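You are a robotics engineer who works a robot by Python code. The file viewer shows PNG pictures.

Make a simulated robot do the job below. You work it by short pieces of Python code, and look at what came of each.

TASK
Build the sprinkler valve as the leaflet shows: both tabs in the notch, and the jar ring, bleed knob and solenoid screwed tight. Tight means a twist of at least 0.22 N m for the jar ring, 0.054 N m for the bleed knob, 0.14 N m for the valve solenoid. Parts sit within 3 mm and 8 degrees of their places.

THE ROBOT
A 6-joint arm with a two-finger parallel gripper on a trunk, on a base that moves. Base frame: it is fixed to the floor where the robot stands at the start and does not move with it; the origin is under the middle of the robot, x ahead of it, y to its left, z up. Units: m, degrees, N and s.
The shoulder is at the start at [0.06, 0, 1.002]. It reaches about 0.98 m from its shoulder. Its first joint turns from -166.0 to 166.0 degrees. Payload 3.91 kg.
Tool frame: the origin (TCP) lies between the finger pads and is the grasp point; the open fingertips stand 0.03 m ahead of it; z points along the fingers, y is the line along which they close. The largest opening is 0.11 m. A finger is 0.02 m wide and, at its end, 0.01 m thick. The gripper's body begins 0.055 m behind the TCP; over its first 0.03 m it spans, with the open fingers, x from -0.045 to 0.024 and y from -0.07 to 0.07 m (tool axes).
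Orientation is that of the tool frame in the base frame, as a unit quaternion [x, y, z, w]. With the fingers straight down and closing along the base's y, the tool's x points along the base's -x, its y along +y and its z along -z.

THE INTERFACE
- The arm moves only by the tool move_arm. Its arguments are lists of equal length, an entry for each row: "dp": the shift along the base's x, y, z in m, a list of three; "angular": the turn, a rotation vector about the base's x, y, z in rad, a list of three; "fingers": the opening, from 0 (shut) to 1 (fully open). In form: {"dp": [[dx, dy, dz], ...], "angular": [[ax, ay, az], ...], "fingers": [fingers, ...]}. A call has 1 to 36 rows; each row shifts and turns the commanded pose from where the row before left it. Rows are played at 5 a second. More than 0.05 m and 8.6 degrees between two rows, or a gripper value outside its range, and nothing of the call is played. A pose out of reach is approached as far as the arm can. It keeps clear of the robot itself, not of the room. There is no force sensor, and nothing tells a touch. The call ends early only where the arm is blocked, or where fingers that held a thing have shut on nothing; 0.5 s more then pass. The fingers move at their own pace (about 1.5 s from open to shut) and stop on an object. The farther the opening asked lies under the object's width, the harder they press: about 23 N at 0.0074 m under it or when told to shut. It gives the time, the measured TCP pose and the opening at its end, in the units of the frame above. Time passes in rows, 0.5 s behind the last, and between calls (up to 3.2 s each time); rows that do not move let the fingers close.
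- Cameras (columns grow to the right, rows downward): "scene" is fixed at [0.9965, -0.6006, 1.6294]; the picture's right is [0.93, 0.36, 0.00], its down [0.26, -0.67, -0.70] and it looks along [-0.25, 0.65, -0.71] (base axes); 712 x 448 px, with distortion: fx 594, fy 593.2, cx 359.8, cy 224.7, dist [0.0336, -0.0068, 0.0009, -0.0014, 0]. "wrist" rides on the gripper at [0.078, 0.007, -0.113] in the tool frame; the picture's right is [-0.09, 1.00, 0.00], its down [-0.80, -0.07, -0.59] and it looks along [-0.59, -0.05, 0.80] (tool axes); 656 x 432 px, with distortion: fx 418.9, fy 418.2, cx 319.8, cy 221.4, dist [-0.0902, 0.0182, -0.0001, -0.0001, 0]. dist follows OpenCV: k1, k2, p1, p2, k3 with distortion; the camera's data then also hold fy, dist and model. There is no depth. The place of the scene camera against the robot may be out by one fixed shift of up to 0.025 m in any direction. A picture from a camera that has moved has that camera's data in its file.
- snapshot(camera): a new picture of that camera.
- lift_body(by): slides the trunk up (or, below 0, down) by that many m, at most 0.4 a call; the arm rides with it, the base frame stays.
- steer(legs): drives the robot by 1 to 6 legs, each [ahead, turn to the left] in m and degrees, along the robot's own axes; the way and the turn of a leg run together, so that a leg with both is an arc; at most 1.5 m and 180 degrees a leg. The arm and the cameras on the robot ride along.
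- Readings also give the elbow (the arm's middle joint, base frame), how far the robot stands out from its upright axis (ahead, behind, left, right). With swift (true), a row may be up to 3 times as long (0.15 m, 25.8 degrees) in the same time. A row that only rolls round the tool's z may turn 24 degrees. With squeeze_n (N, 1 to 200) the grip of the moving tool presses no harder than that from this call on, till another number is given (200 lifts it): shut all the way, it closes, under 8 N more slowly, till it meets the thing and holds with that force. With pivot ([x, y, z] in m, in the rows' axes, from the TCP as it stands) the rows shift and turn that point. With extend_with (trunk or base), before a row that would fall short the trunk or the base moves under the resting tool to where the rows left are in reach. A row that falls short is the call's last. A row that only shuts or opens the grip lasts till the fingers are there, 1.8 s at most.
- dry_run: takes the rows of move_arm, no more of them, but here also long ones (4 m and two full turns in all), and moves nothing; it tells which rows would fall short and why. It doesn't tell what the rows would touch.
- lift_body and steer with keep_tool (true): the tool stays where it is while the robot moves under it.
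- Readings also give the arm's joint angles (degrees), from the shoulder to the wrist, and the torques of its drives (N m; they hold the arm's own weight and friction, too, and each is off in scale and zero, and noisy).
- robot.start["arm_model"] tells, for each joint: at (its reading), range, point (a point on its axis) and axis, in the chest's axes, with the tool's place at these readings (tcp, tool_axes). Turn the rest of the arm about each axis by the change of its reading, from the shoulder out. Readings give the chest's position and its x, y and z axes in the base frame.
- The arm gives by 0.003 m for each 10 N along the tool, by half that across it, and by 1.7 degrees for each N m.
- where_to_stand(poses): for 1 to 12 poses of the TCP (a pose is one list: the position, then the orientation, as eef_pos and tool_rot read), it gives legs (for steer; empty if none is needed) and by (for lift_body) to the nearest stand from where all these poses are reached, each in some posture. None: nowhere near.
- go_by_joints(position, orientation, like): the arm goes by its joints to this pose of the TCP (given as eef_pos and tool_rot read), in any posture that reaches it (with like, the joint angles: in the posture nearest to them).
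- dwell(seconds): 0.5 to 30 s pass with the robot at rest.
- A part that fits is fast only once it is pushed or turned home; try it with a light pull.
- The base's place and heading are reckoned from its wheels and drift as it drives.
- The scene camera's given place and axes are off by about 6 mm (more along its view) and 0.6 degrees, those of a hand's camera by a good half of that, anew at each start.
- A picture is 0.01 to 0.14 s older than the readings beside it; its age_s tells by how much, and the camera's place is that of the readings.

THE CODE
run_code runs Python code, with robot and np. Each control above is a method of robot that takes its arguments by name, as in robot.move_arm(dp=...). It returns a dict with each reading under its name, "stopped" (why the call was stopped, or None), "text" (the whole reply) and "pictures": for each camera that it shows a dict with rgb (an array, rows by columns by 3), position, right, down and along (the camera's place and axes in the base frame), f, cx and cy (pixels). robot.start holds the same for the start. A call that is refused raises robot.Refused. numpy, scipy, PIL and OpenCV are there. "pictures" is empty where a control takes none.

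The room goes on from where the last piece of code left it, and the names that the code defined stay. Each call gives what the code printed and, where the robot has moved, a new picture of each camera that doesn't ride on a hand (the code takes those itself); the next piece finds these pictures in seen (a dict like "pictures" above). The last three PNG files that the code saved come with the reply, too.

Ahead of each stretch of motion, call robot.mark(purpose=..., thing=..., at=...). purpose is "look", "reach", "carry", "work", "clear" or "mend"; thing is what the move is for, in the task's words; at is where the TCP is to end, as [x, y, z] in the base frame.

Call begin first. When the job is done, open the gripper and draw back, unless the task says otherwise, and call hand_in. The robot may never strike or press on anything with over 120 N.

Request:
begin()

```text
The code runs in /workdir/runs/start0.
clock: 0.0
eef_pos: [0.4139, 0.0325, 1.1772]
tool_rot: [0.001, 1.0, -0.001, 0.0]
width: 0.11
joint angles: [-5.3, -7.6, 0.0, 106.7, 0.0, 80.8, 5.3]
joint torques: [-0.24, -7.93, 0.05, -8.43, 0.03, 0.03, -0.02]
elbow: [0.0474, 0.0007, 1.4058]
trunk travel left (down, up): [-0.427, 0.183]
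robot x, y, heading: [0.0006, -0.0005, -0.0]
stands out: [0.46, 0.26, 0.263, 0.263]
chest position: [0.0004, -0.0006, 1.0023]
chest axes: [[1.0, 0.0, 0.0], [0.0, 1.0, 0.0], [0.0, 0.0, 1.0]]
at 0 s; pictures: scene
```

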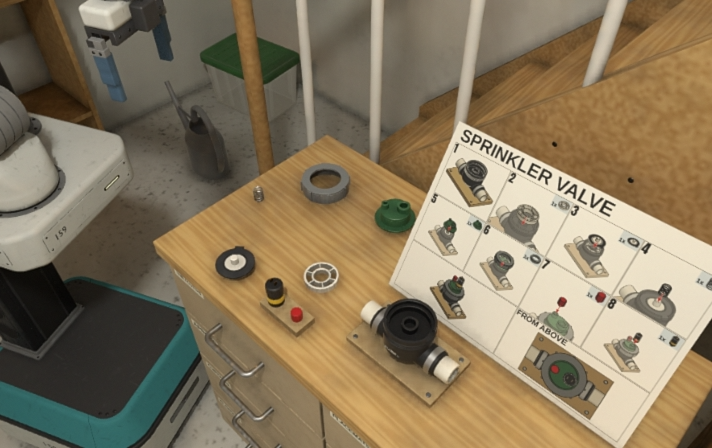

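```python
import cv2, os
from PIL import Image
print(robot.start.keys())
print(robot.start['text'])
print(robot.start['arm_model'])
for k,v in robot.start['pictures'].items():
    print(k,{a:(b if a!='rgb' else b.shape) for a,b in v.items()})
s=robot.snapshot(camera='scene'); w=robot.snapshot(camera='wrist')
print(w['text'])
S0=s['pictures']['scene']; W0=w['pictures']['wrist']
print({a:(b if a!='rgb' else b.shape) for a,b in W0.items()})
def save(a,name,sc=1,box=None):
    if isinstance(a,dict): a=a['rgb']
    if box: a=a[box[1]:box[3],box[0]:box[2]]
    if sc!=1: a=cv2.resize(a,None,fx=sc,fy=sc,interpolation=cv2.INTER_CUBIC)
    Image.fromarray(a).save(name)
save(S0,'a.png',4,(380,110,712,448)); save(S0,'b.png',4,(190,140,490,420)); save(W0,'c.png',2)
```

```text
dict_keys(['stopped', 'text', 'clock', 'eef_pos', 'tool_rot', 'width', 'joint angles', 'joint torques', 'elbow', 'trunk travel left (down, up)', 'robot x, y, heading', 'stands out', 'chest position', 'chest axes', 'pictures', 'arm_model'])
clock: 0.0
eef_pos: [0.4139, 0.0325, 1.1772]
tool_rot: [0.001, 1.0, -0.001, 0.0]
width: 0.11
joint angles: [-5.3, -7.6, 0.0, 106.7, 0.0, 80.8, 5.3]
joint torques: [-0.24, -7.93, 0.05, -8.43, 0.03, 0.03, -0.02]
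elbow: [0.0474, 0.0007, 1.4058]
trunk travel left (down, up): [-0.427, 0.183]
robot x, y, heading: [0.0006, -0.0005, -0.0]
stands out: [0.46, 0.26, 0.263, 0.263]
chest position: [0.0004, -0.0006, 1.0023]
chest axes: [[1.0, 0.0, 0.0], [0.0, 1.0, 0.0], [0.0, 0.0, 1.0]]
{'at': [-5.26, -7.56, 0.0, 106.72, 0.0, 80.83, 5.27], 'range': [[-164.0, 164.0], [-84.0, 118.0], [0.0, 0.0], [2.0, 147.0], [-164.0, 164.0], [-115.0, 115.0], [-172.0, 172.0]], 'point': [[0.06, 0.0, -0.1598], [0.06, 0.0, 0.0002], [0.0442, -0.0015, 0.1191], [0.0449, -0.0014, 0.4017], [0.1673, 0.0098, 0.4201], [0.4146, 0.0326, 0.38], [0.4146, 0.0326, 0.31]], 'axis': [[0.0, 0.0, -1.0], [-0.0917, 0.9958, 0.0], [0.0, 0.0, 0.0], [-0.0917, 0.9958, 0.0], [0.9831, 0.0906, -0.1593], [-0.0917, 0.9958, 0.0], [0.0001, 0.0, -1.0]], 'slides': [False, False, False, False, False, False, False], 'tcp': [0.4146, 0.0326, 0.175], 'tool_axes': [[-1.0, 0.0001, -0.0001], [0.0001, 1.0, 0.0], [0.0001, 0.0, -1.0]]}
scene {'position': array([ 0.9965, -0.6006,  1.6294]), 'right': array([0.933 , 0.3599, 0.    ]), 'down': array([ 0.2566, -0.6652, -0.7012]), 'along': array([-0.2524,  0.6542, -0.7129]), 'f': 594.0, 'cx': 359.8, 'cy': 224.7, 'fy': 593.2, 'dist': array([ 0.0336, -0.0068,  0.0009, -0.0014,  0.    ]), 'model': 'radial', 'age_s': 0.029, 'rgb': (448, 712, 3)}
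wrist {'position': array([0.3373, 0.0399, 1.2909]), 'right': array([8.760e-02, 9.961e-01, 4.000e-04]), 'down': array([ 0.801 , -0.0706,  0.5945]), 'along': array([ 0.5923, -0.0518, -0.8041]), 'f': 418.9, 'cx': 319.8, 'cy': 221.4, 'fy': 418.2, 'dist': array([-0.0902,  0.0182, -0.0001, -0.0001,  0.    ]), 'model': 'radial', 'age_s': 0.016, 'rgb': (432, 656, 3)}
taken
{'position': array([0.3373, 0.0399, 1.2909]), 'right': array([8.760e-02, 9.961e-01, 4.000e-04]), 'down': array([ 0.801 , -0.0706,  0.5945]), 'along': array([ 0.5923, -0.0518, -0.8041]), 'f': 418.9, 'cx': 319.8, 'cy': 221.4, 'fy': 418.2, 'dist': array([-0.0902,  0.0182, -0.0001, -0.0001,  0.    ]), 'model': 'radial', 'age_s': 0.016, 'rgb': (432, 656, 3)}
at 0 s; pictures: a.png, b.png, c.png
```

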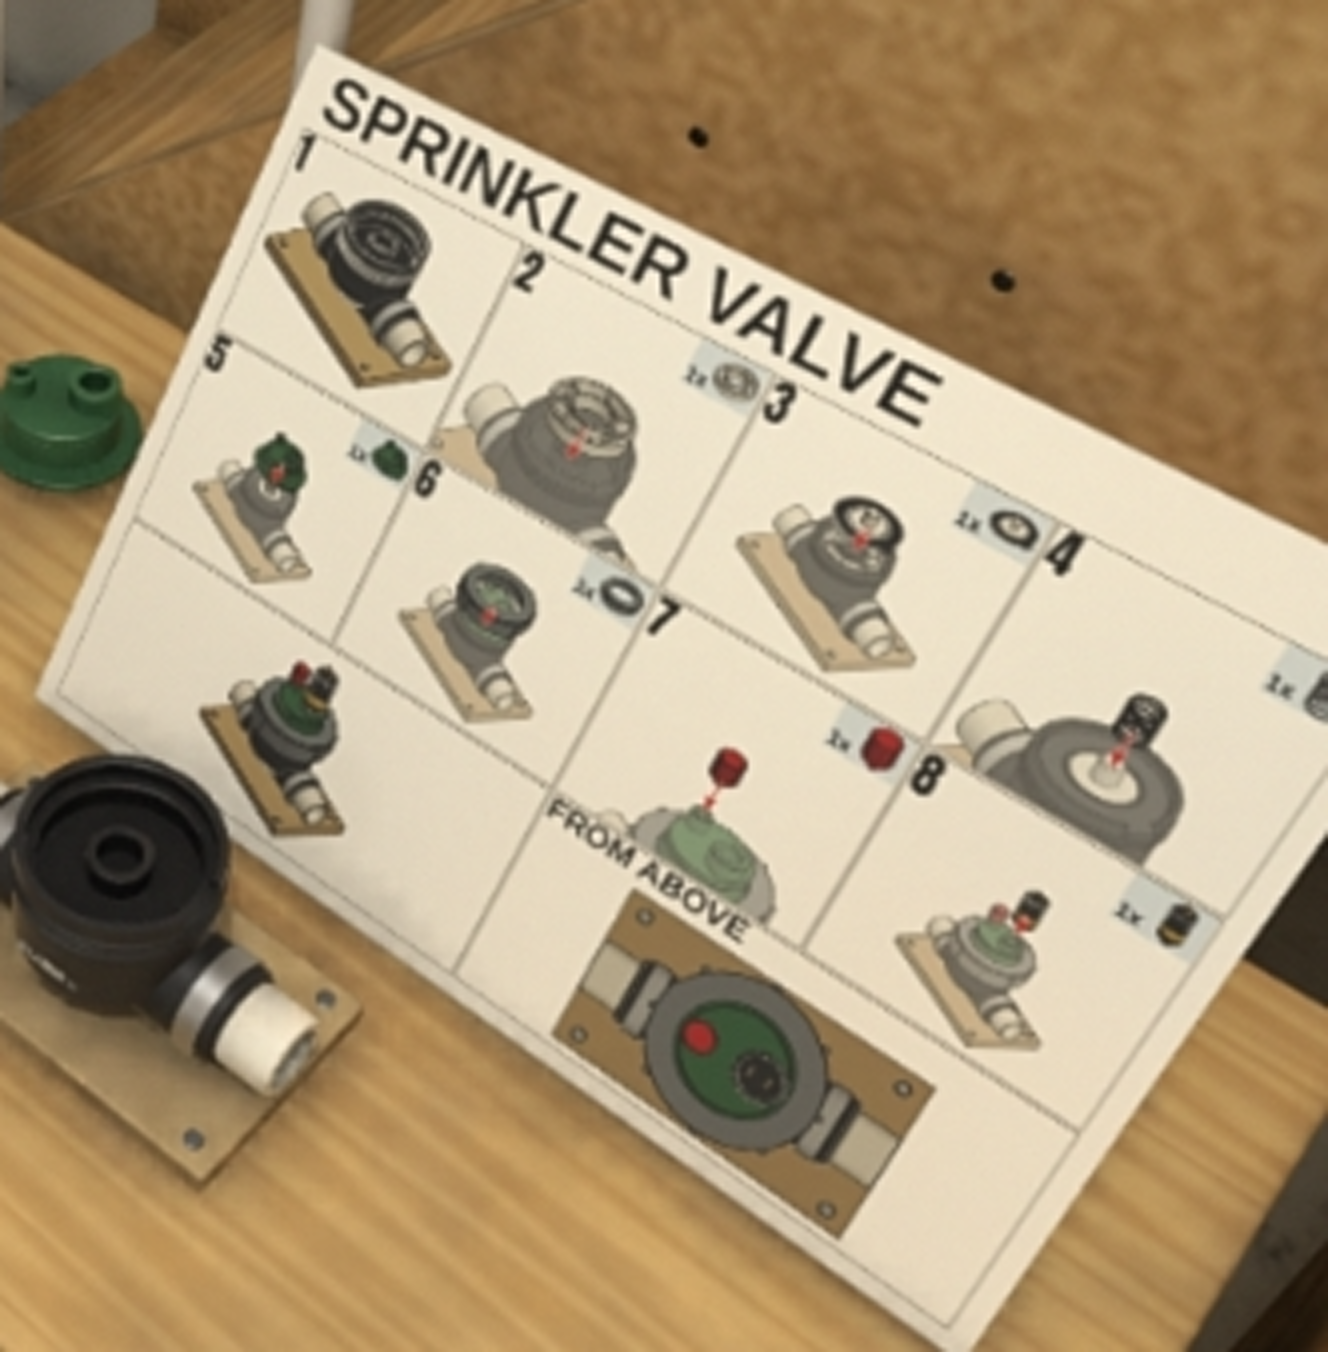

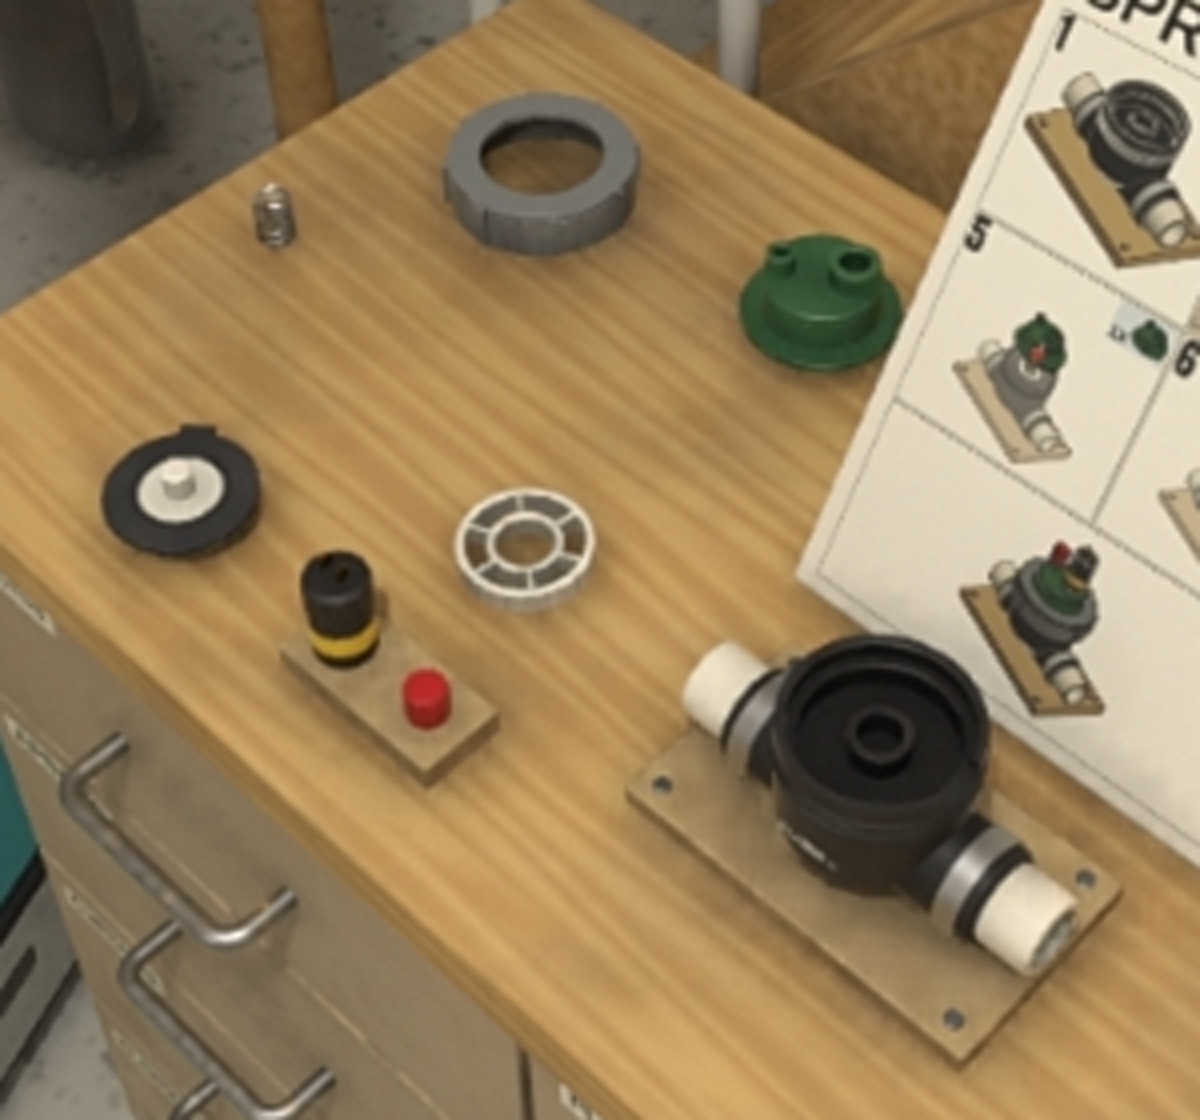

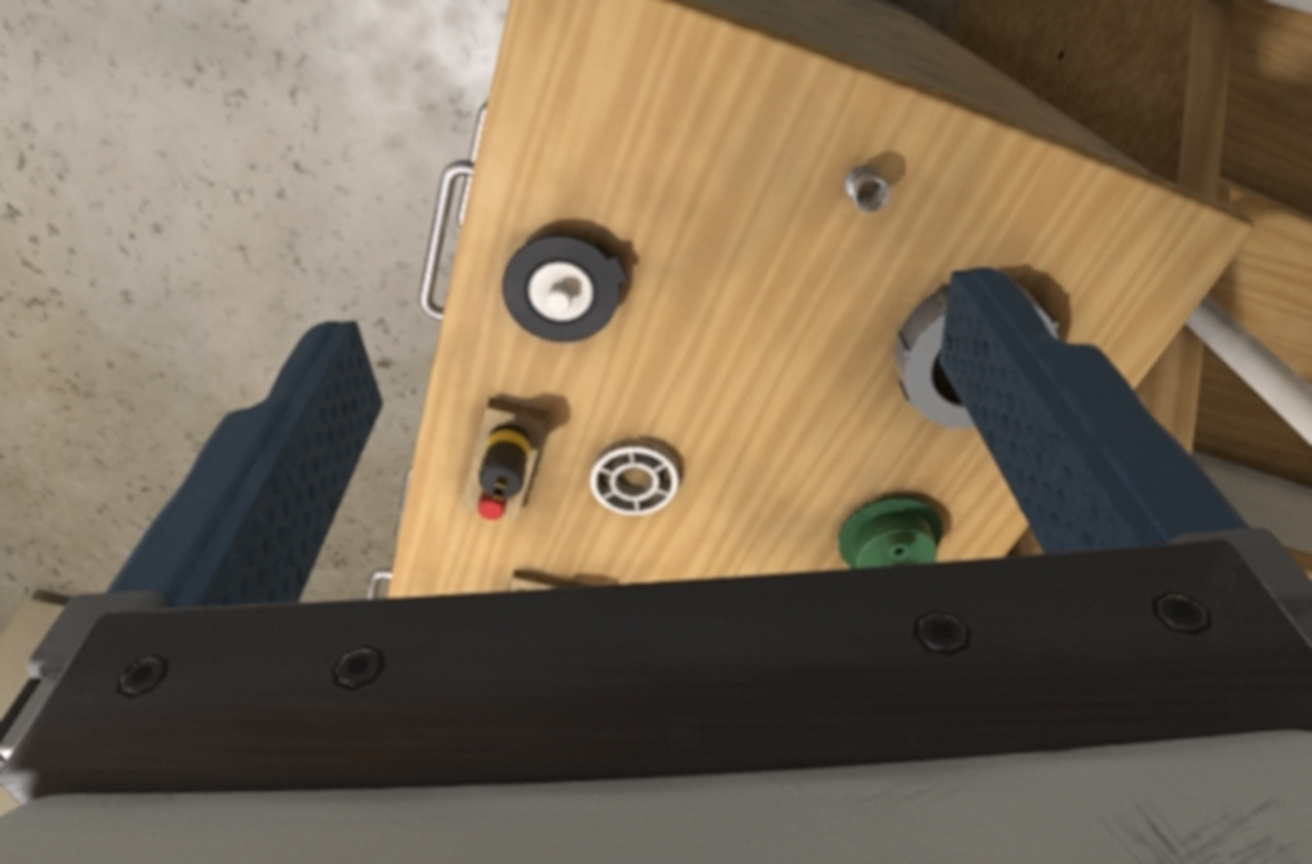

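```python
from scipy.spatial.transform import Rotation as Rot
np.set_printoptions(precision=4,suppress=True)
def K(c): return np.array([[c['f'],0,c['cx']],[0,c['fy'],c['cy']],[0,0,1.]])
def Rc(c):
    M=np.array([c['right'],c['down'],c['along']]).T
    u,_,vt=np.linalg.svd(M); return u@vt
def ray(c,u,v):
    p=cv2.undistortPoints(np.array([[[u,v]]],float),K(c),np.array(c['dist']))[0,0]
    d=Rc(c)@np.array([p[0],p[1],1]); return np.array(c['position'],float),d/np.linalg.norm(d)
def onz(c,u,v,z):
    o,d=ray(c,u,v); return o+d*(z-o[2])/d[2]
def proj(c,P):
    P=np.atleast_2d(np.array(P,float)); q=(P-c['position'])@Rc(c)
    return cv2.projectPoints(q.reshape(-1,1,3),np.zeros(3),np.zeros(3),K(c),np.array(c['dist']))[0][:,0]
def tri(obs):
    A=np.zeros((3,3));b=np.zeros(3);rs=[]
    for c,u,v in obs:
        o,d=ray(c,u,v);M=np.eye(3)-np.outer(d,d);A+=M;b+=M@o;rs.append((M,o))
    p=np.linalg.solve(A,b); return p,[round(np.linalg.norm(M@(p-o)),4) for M,o in rs]
def sb(x,y): return (190+(x+.5)/4-.5,140+(y+.5)/4-.5)
def wb(x,y): return ((x+.5)/2-.5,(y+.5)/2-.5)
for n,a,b in [('dia pin',(176,470),(558,299)),('support',(525,540),(634,481)),('knob',(427,685),(491,508)),('sol',(336,573),(500,482)),('spring',(272,195),(871,194)),('bleedport',(780,250),(899,550)),('corner',(540,-20),(1250,226))]:
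    print(n,tri([(S0,*sb(*a)),(W0,*wb(*b))]))
# leaflet
ims=[robot.snapshot(camera='scene')['pictures']['scene']['rgb'].astype(float) for _ in range(8)]
avg=np.mean(ims,0); print(np.std(ims,0).mean())
S0['rgb']=avg.astype(np.uint8)
src=np.float32([[380+318/4,110+45/4],[380+37/4,110+695/4],[380+960/4,110+1365/4],[380+1222/4,110+915/4]])
src=np.float32([[380+303/4,110+130/4],[380+58/4,110+690/4],[380+948/4,110+1327/4],[380+1220/4,110+917/4]])
dst=np.float32([[40,140],[40,1040],[1440,1040],[1440,440]])
H=cv2.getPerspectiveTransform(src,dst)
save(cv2.warpPerspective(S0['rgb'],H,(1500,1080),flags=cv2.INTER_LANCZOS4),'a.png')
```

```text
dia pin (array([ 0.5481, -0.0323,  0.8505]), [np.float64(0.0074), np.float64(0.0074)])
support (array([ 0.6991, -0.0019,  0.8354]), [np.float64(0.0073), np.float64(0.0073)])
knob (array([ 0.7002, -0.1001,  0.854 ]), [np.float64(0.0065), np.float64(0.0065)])
sol (array([ 0.6541, -0.0815,  0.8836]), [np.float64(0.0071), np.float64(0.0071)])
spring (array([0.5002, 0.1447, 0.8497]), [np.float64(0.0076), np.float64(0.0076)])
bleedport (array([0.7503, 0.1787, 0.8686]), [np.float64(0.007), np.float64(0.007)])
corner (array([0.5406, 0.3768, 0.8325]), [np.float64(0.0089), np.float64(0.0089)])
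0.7138051002086011
at 0 s; pictures: a.png
```

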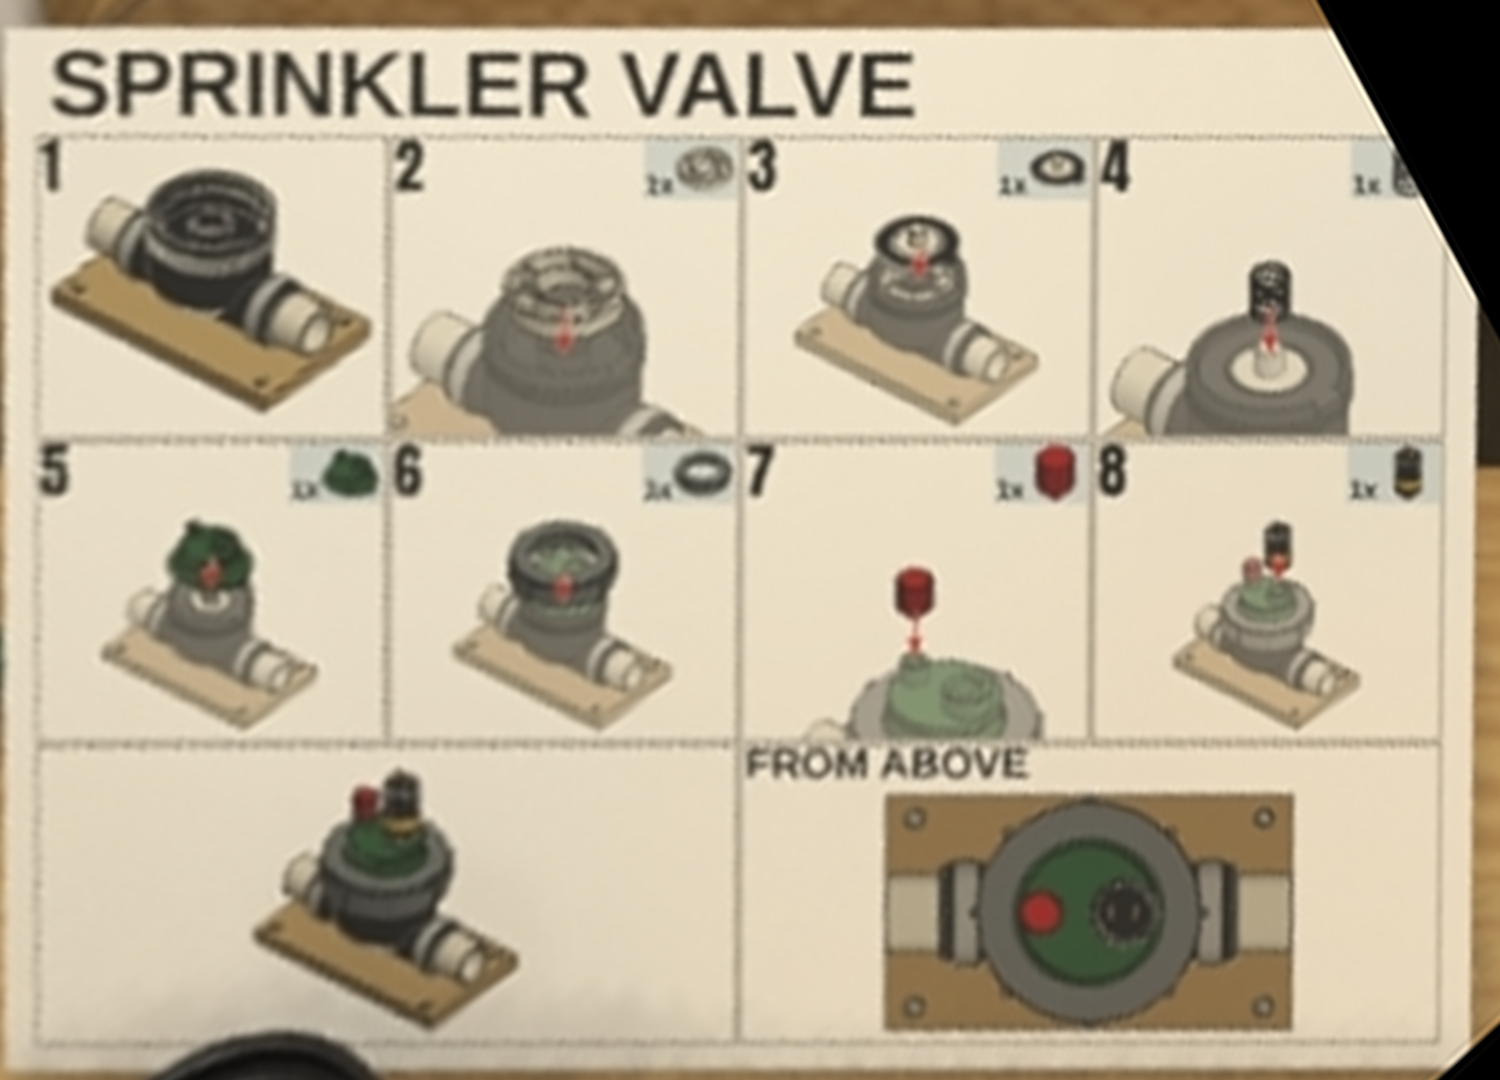

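```python
def ortho(c,z,x0,x1,y0,y1,res=0.001,grid=0.05):
    # image right=+x, up=+y
    xs=np.arange(x0,x1,res);ys=np.arange(y1,y0,-res)
    X,Y=np.meshgrid(xs,ys);P=np.stack([X,Y,np.full_like(X,z)],-1).reshape(-1,3)
    q=(P-c['position'])@Rc(c); x=q[:,0]/q[:,2];y=q[:,1]/q[:,2];r2=x*x+y*y;k1,k2,p1,p2,_=c['dist']
    f=1+k1*r2+k2*r2*r2
    u=c['f']*(x*f+2*p1*x*y+p2*(r2+2*x*x))+c['cx'];v=c['fy']*(y*f+p1*(r2+2*y*y)+2*p2*x*y)+c['cy']
    u[q[:,2]<0.01]=-10
    im=cv2.remap(c['rgb'],u.reshape(X.shape).astype(np.float32),v.reshape(X.shape).astype(np.float32),cv2.INTER_CUBIC)
    if grid:
        ov=im.copy()
        for g in np.arange(np.ceil(x0/grid)*grid,x1,grid):
            i=int(round((g-x0)/res));cv2.line(ov,(i,0),(i,len(ys)),(0,255,255),1)
        for g in np.arange(np.ceil(y0/grid)*grid,y1,grid):
            j=int(round((y1-g)/res));cv2.line(ov,(0,j),(len(xs),j),(0,255,255),1)
        im=cv2.addWeighted(im,.75,ov,.25,0)
        for g in np.arange(np.ceil(x0/grid)*grid,x1,grid):
            cv2.putText(im,'%.3g'%g,(int((g-x0)/res)+2,12),0,.4,(0,255,255))
        for g in np.arange(np.ceil(y0/grid)*grid,y1,grid):
            cv2.putText(im,'%.3g'%round(g,4),(0,int((y1-g)/res)-2),0,.4,(0,255,255))
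    return im
save(ortho(S0,0.83,0.3,1.4,-0.45,0.45),'a.png')
save(ortho(W0,0.83,0.3,1.0,-0.2,0.45),'b.png')
save(ortho(S0,0.25,-0.3,0.7,-0.45,0.55),'c.png')
print(onz(S0,*sb(882,718),0.91), onz(S0,*sb(797,578),0.83))
```

```text
[ 0.8808 -0.0954  0.91  ] [0.8117 0.0172 0.83  ]
at 0 s; pictures: a.png, b.png, c.png
```

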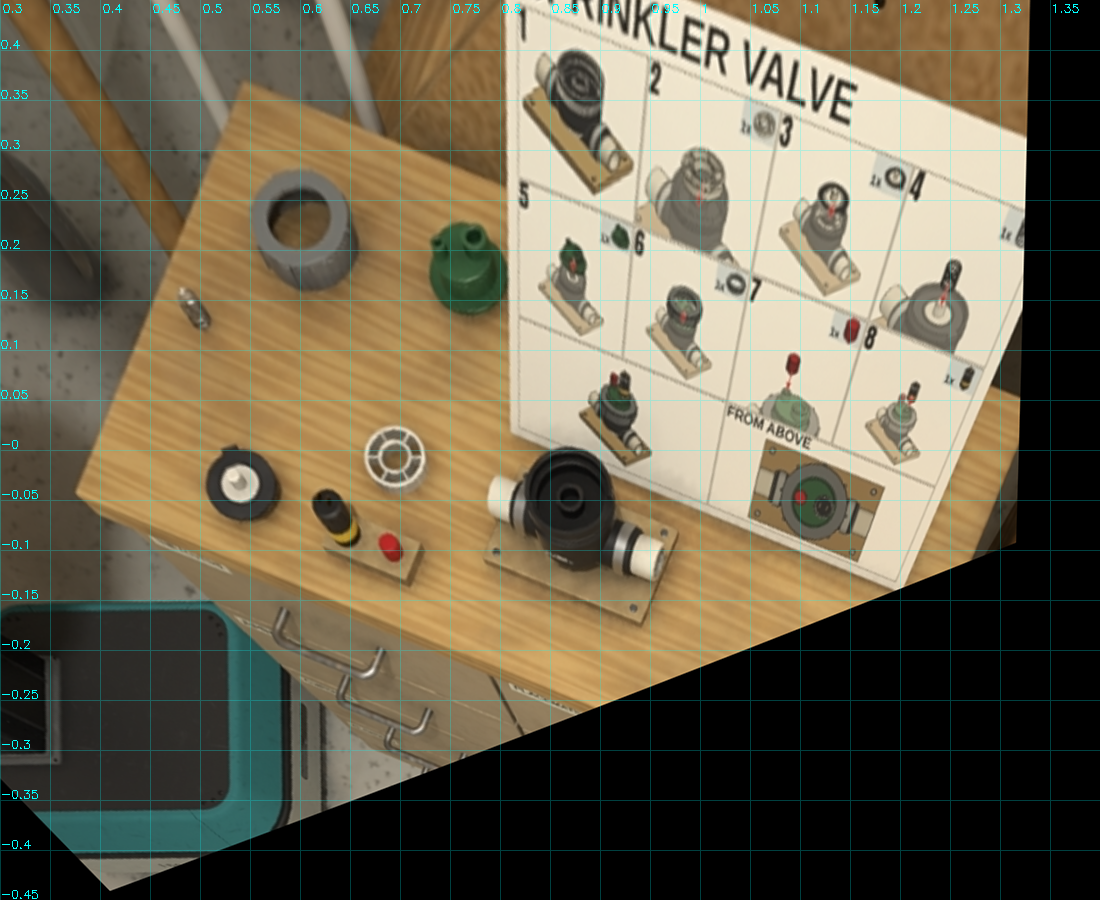

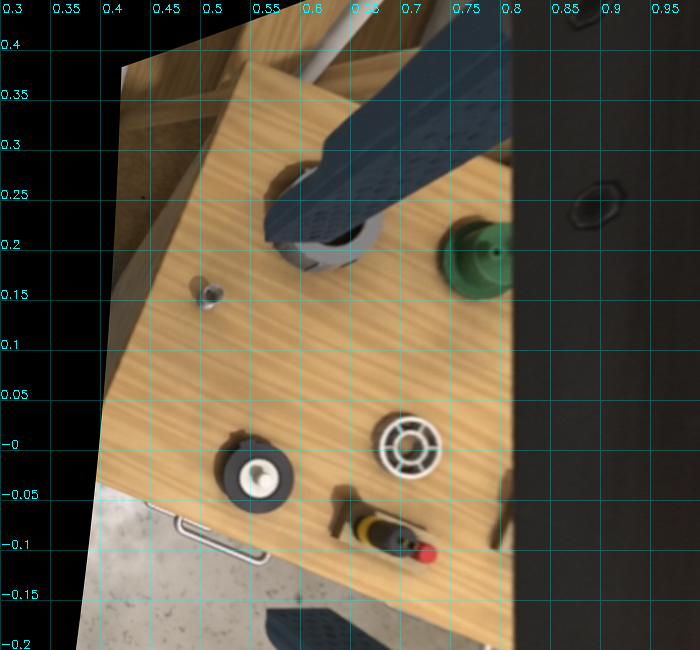

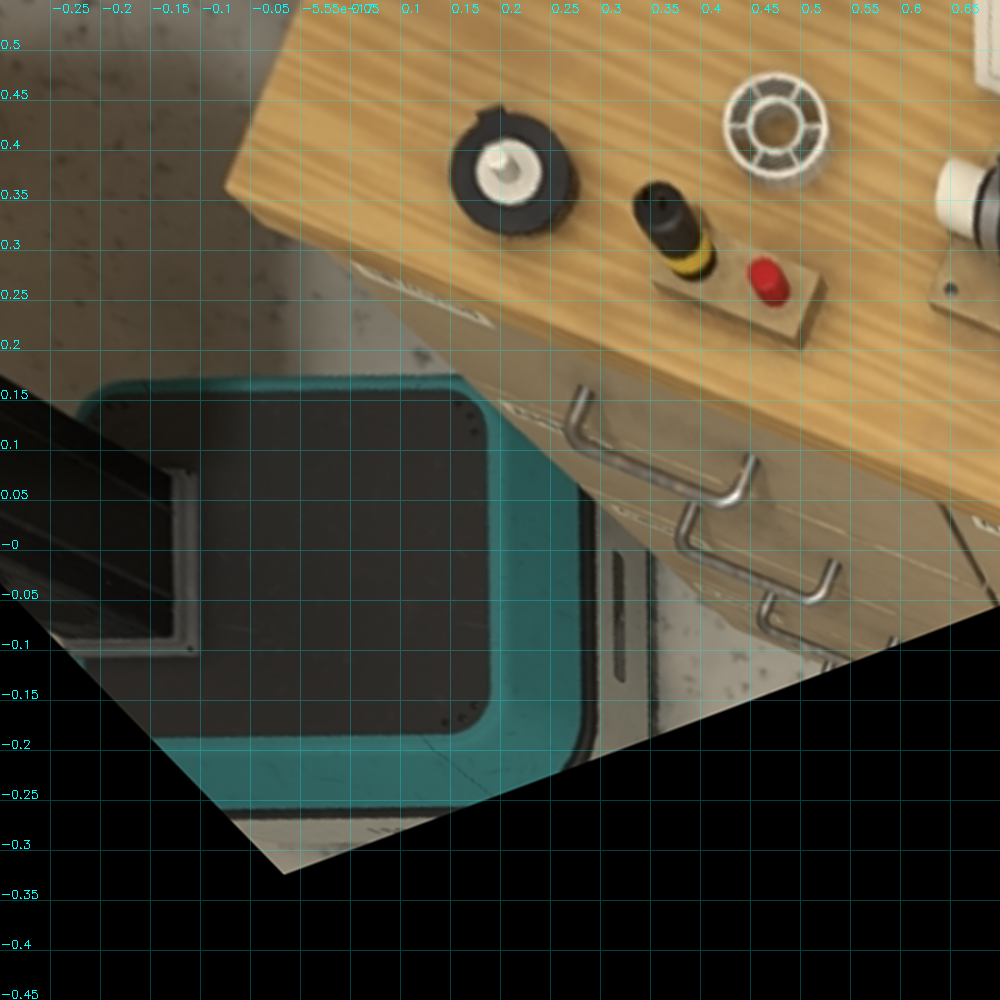

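```python
def gam(a,g=0.5):
    if isinstance(a,dict): a=a['rgb']
    return (255*(a/255.)**g).astype(np.uint8)
save(gam(S0),'a.png',10,(345,285,475,410))
save(gam(S0,0.8),'b.png',9,(205,235,350,340))
save(gam(S0,0.7),'c.png',9,(290,155,425,240))
# leaflet
bl=onz(S0,380+37/4,110+695/4,0.83); n=np.array([0.37,0.93,0]);n/=np.linalg.norm(n); t=np.array([n[1],-n[0],0])
o,d=ray(S0,380+318/4,110+45/4); tl=o+d*((bl-o)@t)/(d@t); print(bl,tl,(tl-bl)@n)
def Q(yaw): return (Rot.from_euler('z',yaw,degrees=True)*Rot.from_quat([0,1,0,0])).as_quat().tolist()
poses=[[0.885,-0.085,0.93]+Q(0),[0.90,-0.09,1.05]+Q(0),[0.885,-0.085,0.93]+Q(90),[0.885,-0.085,0.93]+Q(-90),[0.5,0.15,0.865]+Q(0),[0.78,0.19,0.87]+Q(0),[0.55,-0.03,0.865]+Q(0)]
r=robot.where_to_stand(poses=poses);print(r)
```

```text
[0.812  0.0182 0.83  ] [0.8679 0.1587 1.0893] 0.15122697507238475
{'stopped': None, 'text': 'legs: [[0.0, -39.8], [0.5858, 0.0], [0.0, 24.8]]\nby: 0.0', 'legs': [[0.0, -39.8], [0.5858, 0.0], [0.0, 24.8]], 'by': 0.0, 'pictures': {}}
at 0 s; pictures: scene, a.png, b.png, c.png
```

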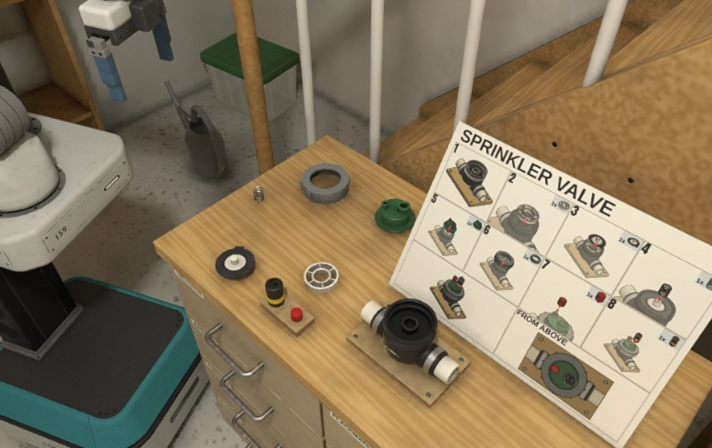

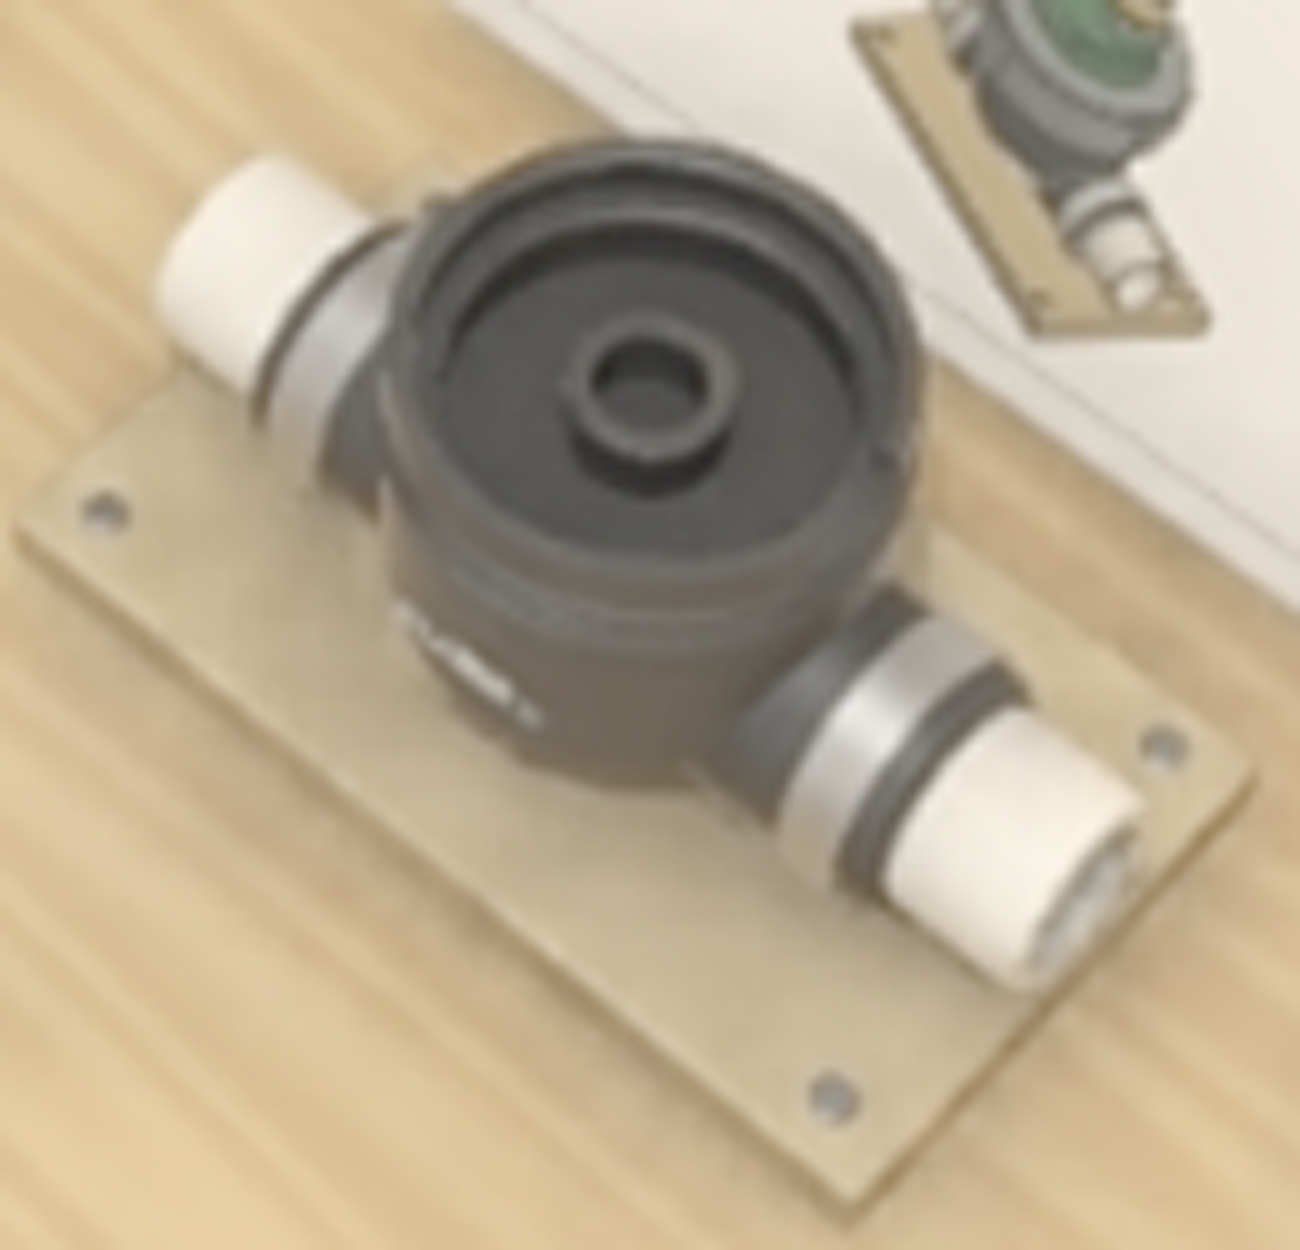

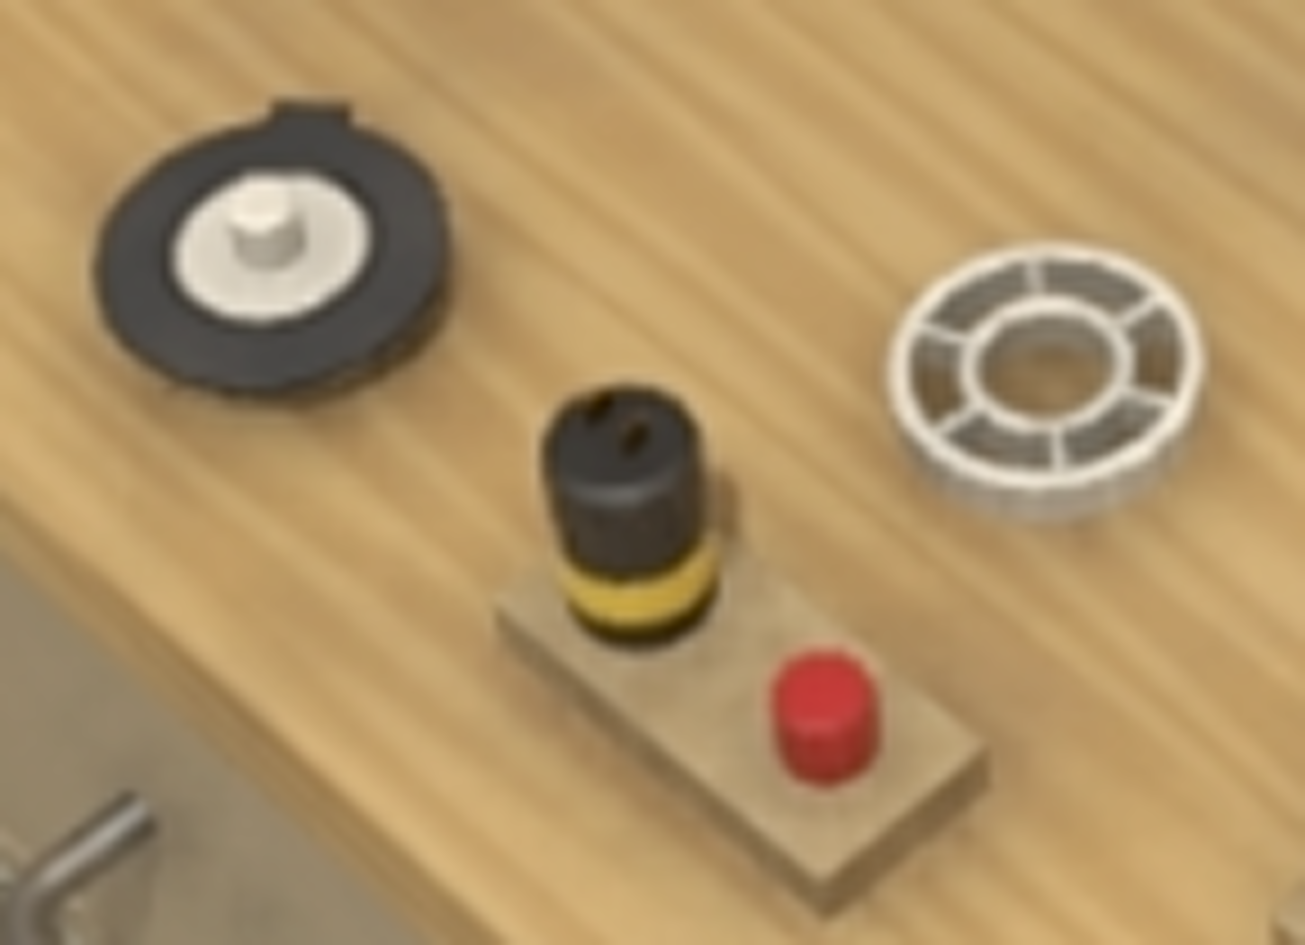

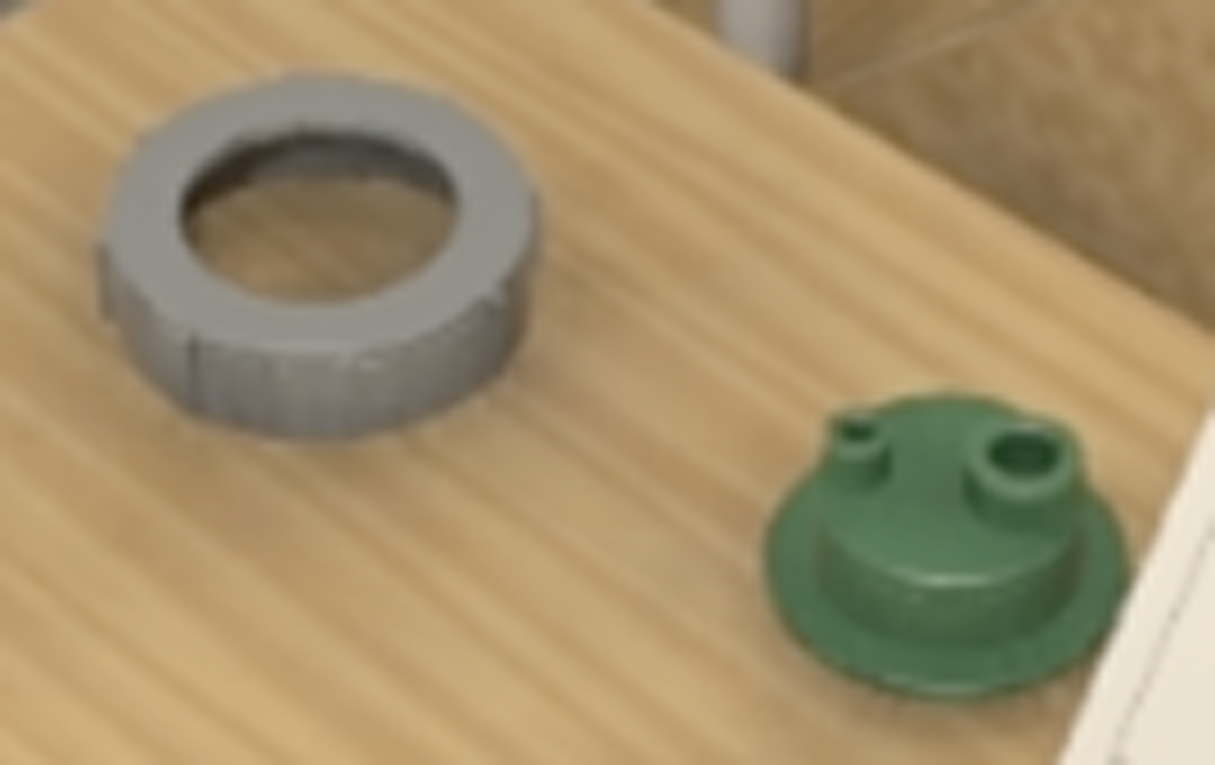

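```python
a=ortho(S0,0.0,-1.0,1.5,-1.2,1.3,0.0025,0.25); b=ortho(W0,0.0,-1.0,1.5,-1.2,1.3,0.0025,0.25)
save(a,'a.png');save(b,'b.png')
save(gam(S0,0.7),'c.png',4,(0,230,280,448))
r=robot.dry_run(dp=[[0.33,-0.0325,-0.2]]+[[0.01,0,0]]*10,angular=[[0,0,0]]*11,fingers=[1]*11);print(r['text'])
```

```text
would fall short: row 9, 10, 11 (row 9: the arm is stretched; short by 0.012 m and 0.0 degrees; no clear posture reaches the last pose from here; it does with the base 0.1 m ahead and 0.0 to the left; it does with the tool turned by [0.0, -30.0, 0.0] degrees about the base axes; with extend_with the robot looks for a place from which the rows are in reach)
at 0 s; pictures: scene, a.png, b.png, c.png
```

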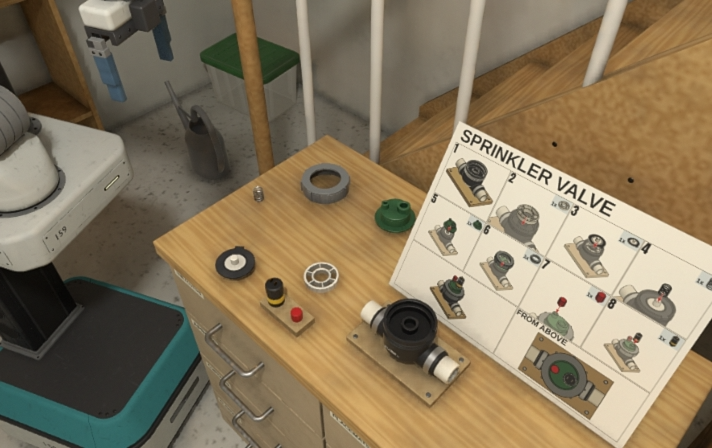

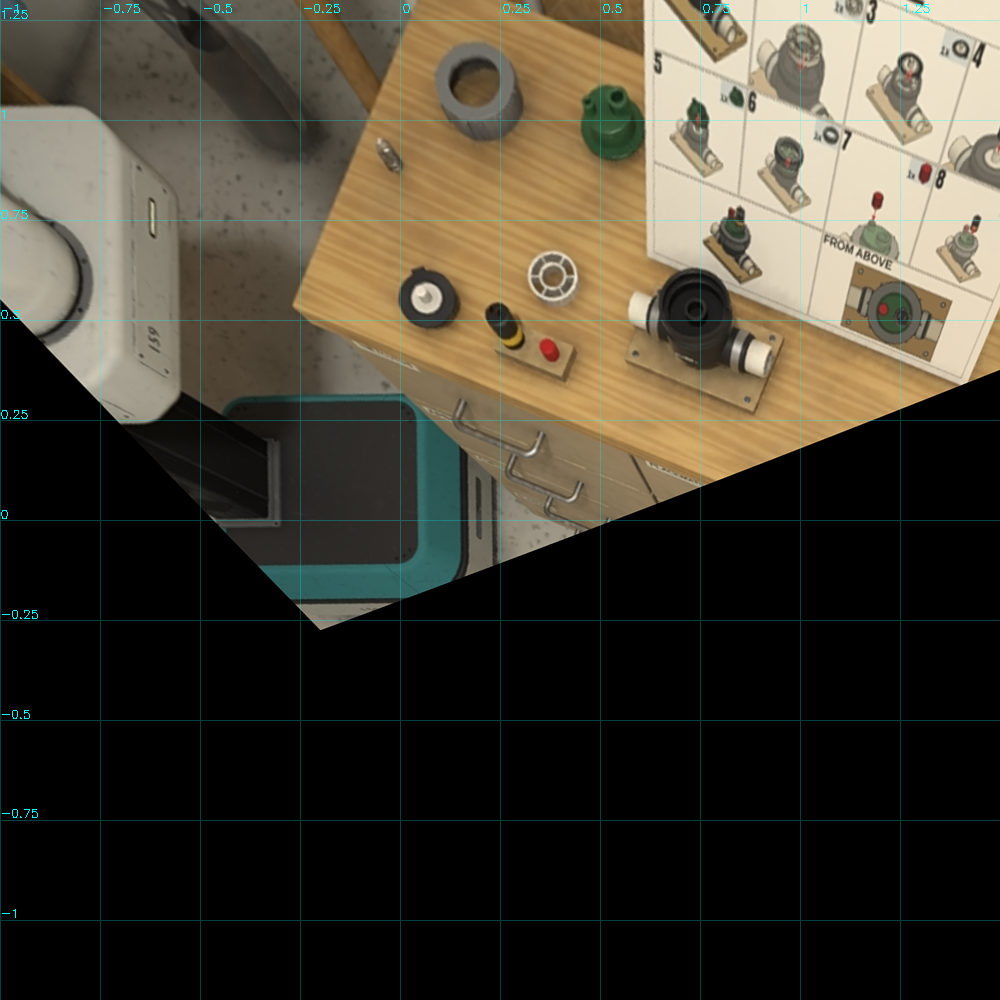

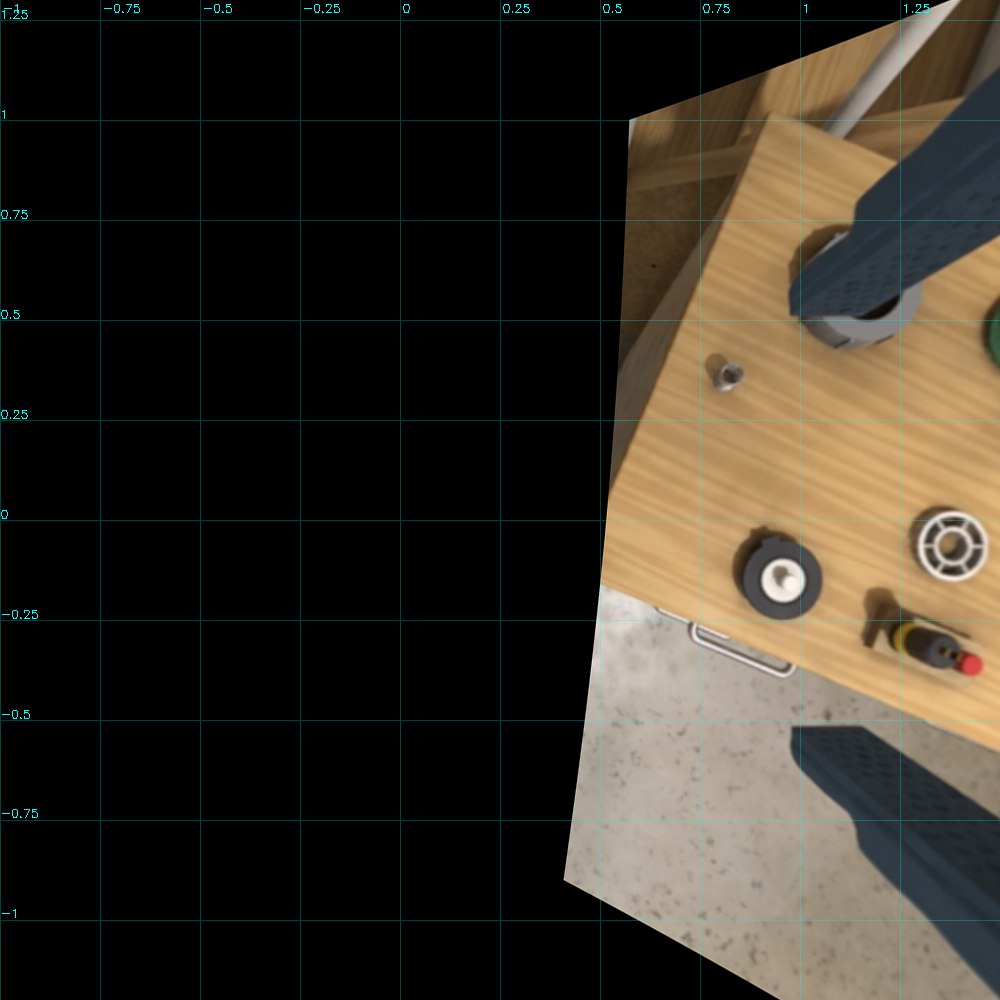

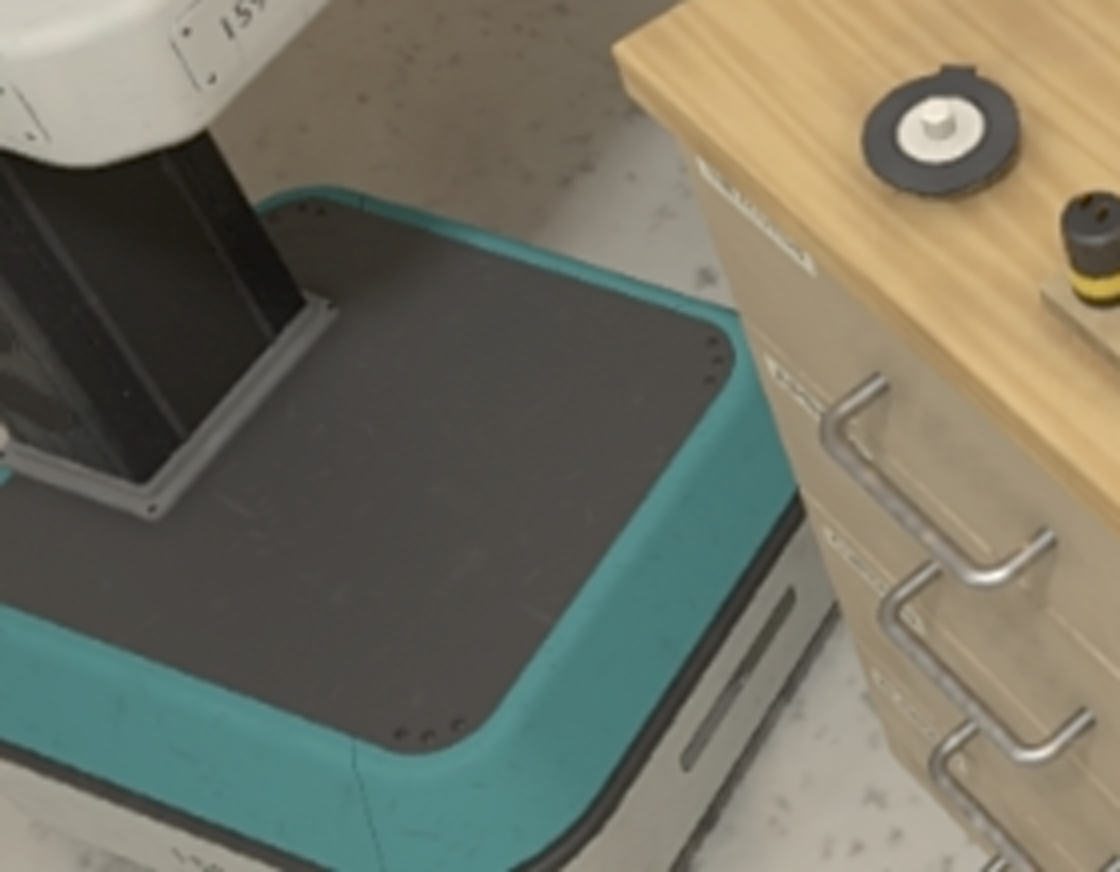

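```python
robot.mark(purpose='reach',thing='support ring of the sprinkler valve',at=[0.70,0.0,0.87])
r=robot.steer(legs=[[0,-68]]);print(r['text'])
W=robot.snapshot(camera='wrist')['pictures']['wrist'];save(W,'a.png')
```

```text
clock: 3.7
eef_pos: [0.1974, -0.3682, 1.1764]
tool_rot: [0.556, 0.831, 0.002, 0.0]
width: 0.11
joint angles: [-5.2, -7.5, 0.0, 106.6, 0.2, 80.9, 5.2]
joint torques: [0.2, -7.8, 0.02, -8.38, 0.1, 0.0, -0.03]
elbow: [0.0246, -0.0413, 1.4024]
trunk travel left (down, up): [-0.427, 0.183]
robot x, y, heading: [0.0082, 0.0036, -67.5]
stands out: [0.46, 0.26, 0.263, 0.263]
chest position: [0.0084, 0.0029, 1.0012]
chest axes: [[0.3829, -0.9238, 0.0001], [0.9238, 0.3829, -0.0002], [0.0002, 0.0002, 1.0]]
at 4 s; pictures: scene, a.png
```

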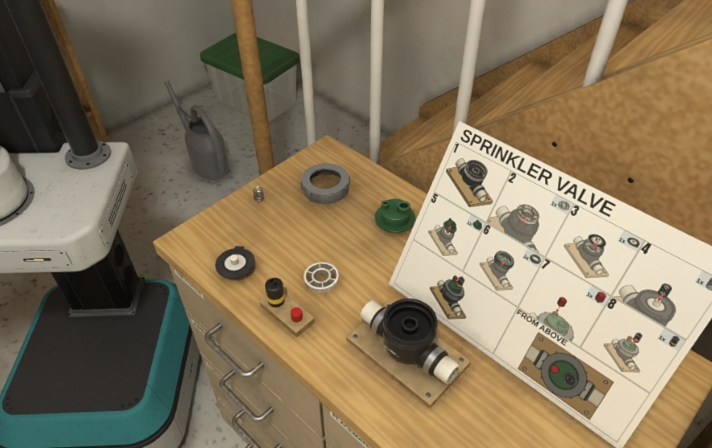

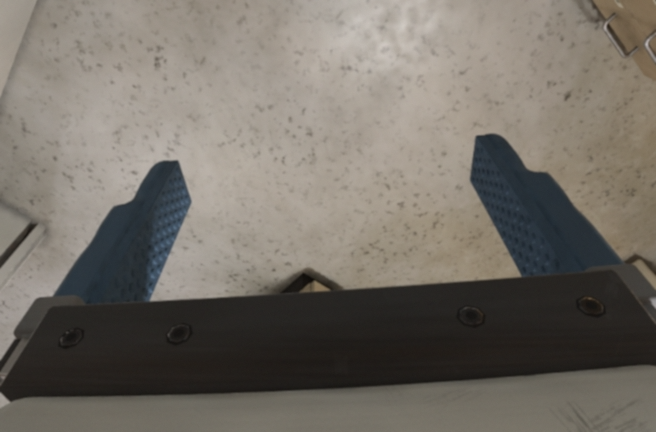

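```python
r=robot.steer(legs=[[0.55,42]]);print(r['text'])
LOG=[]
def snap(tag='',n=3,st=None):
    ws=[robot.snapshot(camera='wrist')['pictures']['wrist'] for _ in range(n)]
    W=dict(ws[-1]);W['rgb']=np.round(np.mean([w['rgb'] for w in ws],0)).astype(np.uint8)
    W['tag']=tag;W['tcp']=np.array(ST['eef_pos']);W['q']=np.array(ST['tool_rot']);W['width']=ST['width'];LOG.append(W);return W
def scene(n=4):
    ws=[robot.snapshot(camera='scene')['pictures']['scene'] for _ in range(n)]
    W=dict(ws[-1]);W['rgb']=np.round(np.mean([w['rgb'] for w in ws],0)).astype(np.uint8);return W
ST=r
W=snap('stand');save(W,'a.png')
```

```text
clock: 7.9
eef_pos: [0.7741, -0.5495, 1.1771]
tool_rot: [0.215, 0.977, 0.003, 0.0]
width: 0.11
joint angles: [-5.2, -7.5, 0.0, 106.7, 0.2, 80.9, 5.3]
joint torques: [-0.17, -8.3, -0.15, -8.19, 0.06, -0.07, 0.04]
elbow: [0.4235, -0.4253, 1.4029]
trunk travel left (down, up): [-0.427, 0.183]
robot x, y, heading: [0.3834, -0.4063, -24.9]
stands out: [0.46, 0.26, 0.263, 0.263]
chest position: [0.3842, -0.4047, 1.0014]
chest axes: [[0.9084, -0.4182, 0.0001], [0.4182, 0.9084, 0.0], [0.0, 0.0001, 1.0]]
at 8 s; pictures: scene, a.png
```

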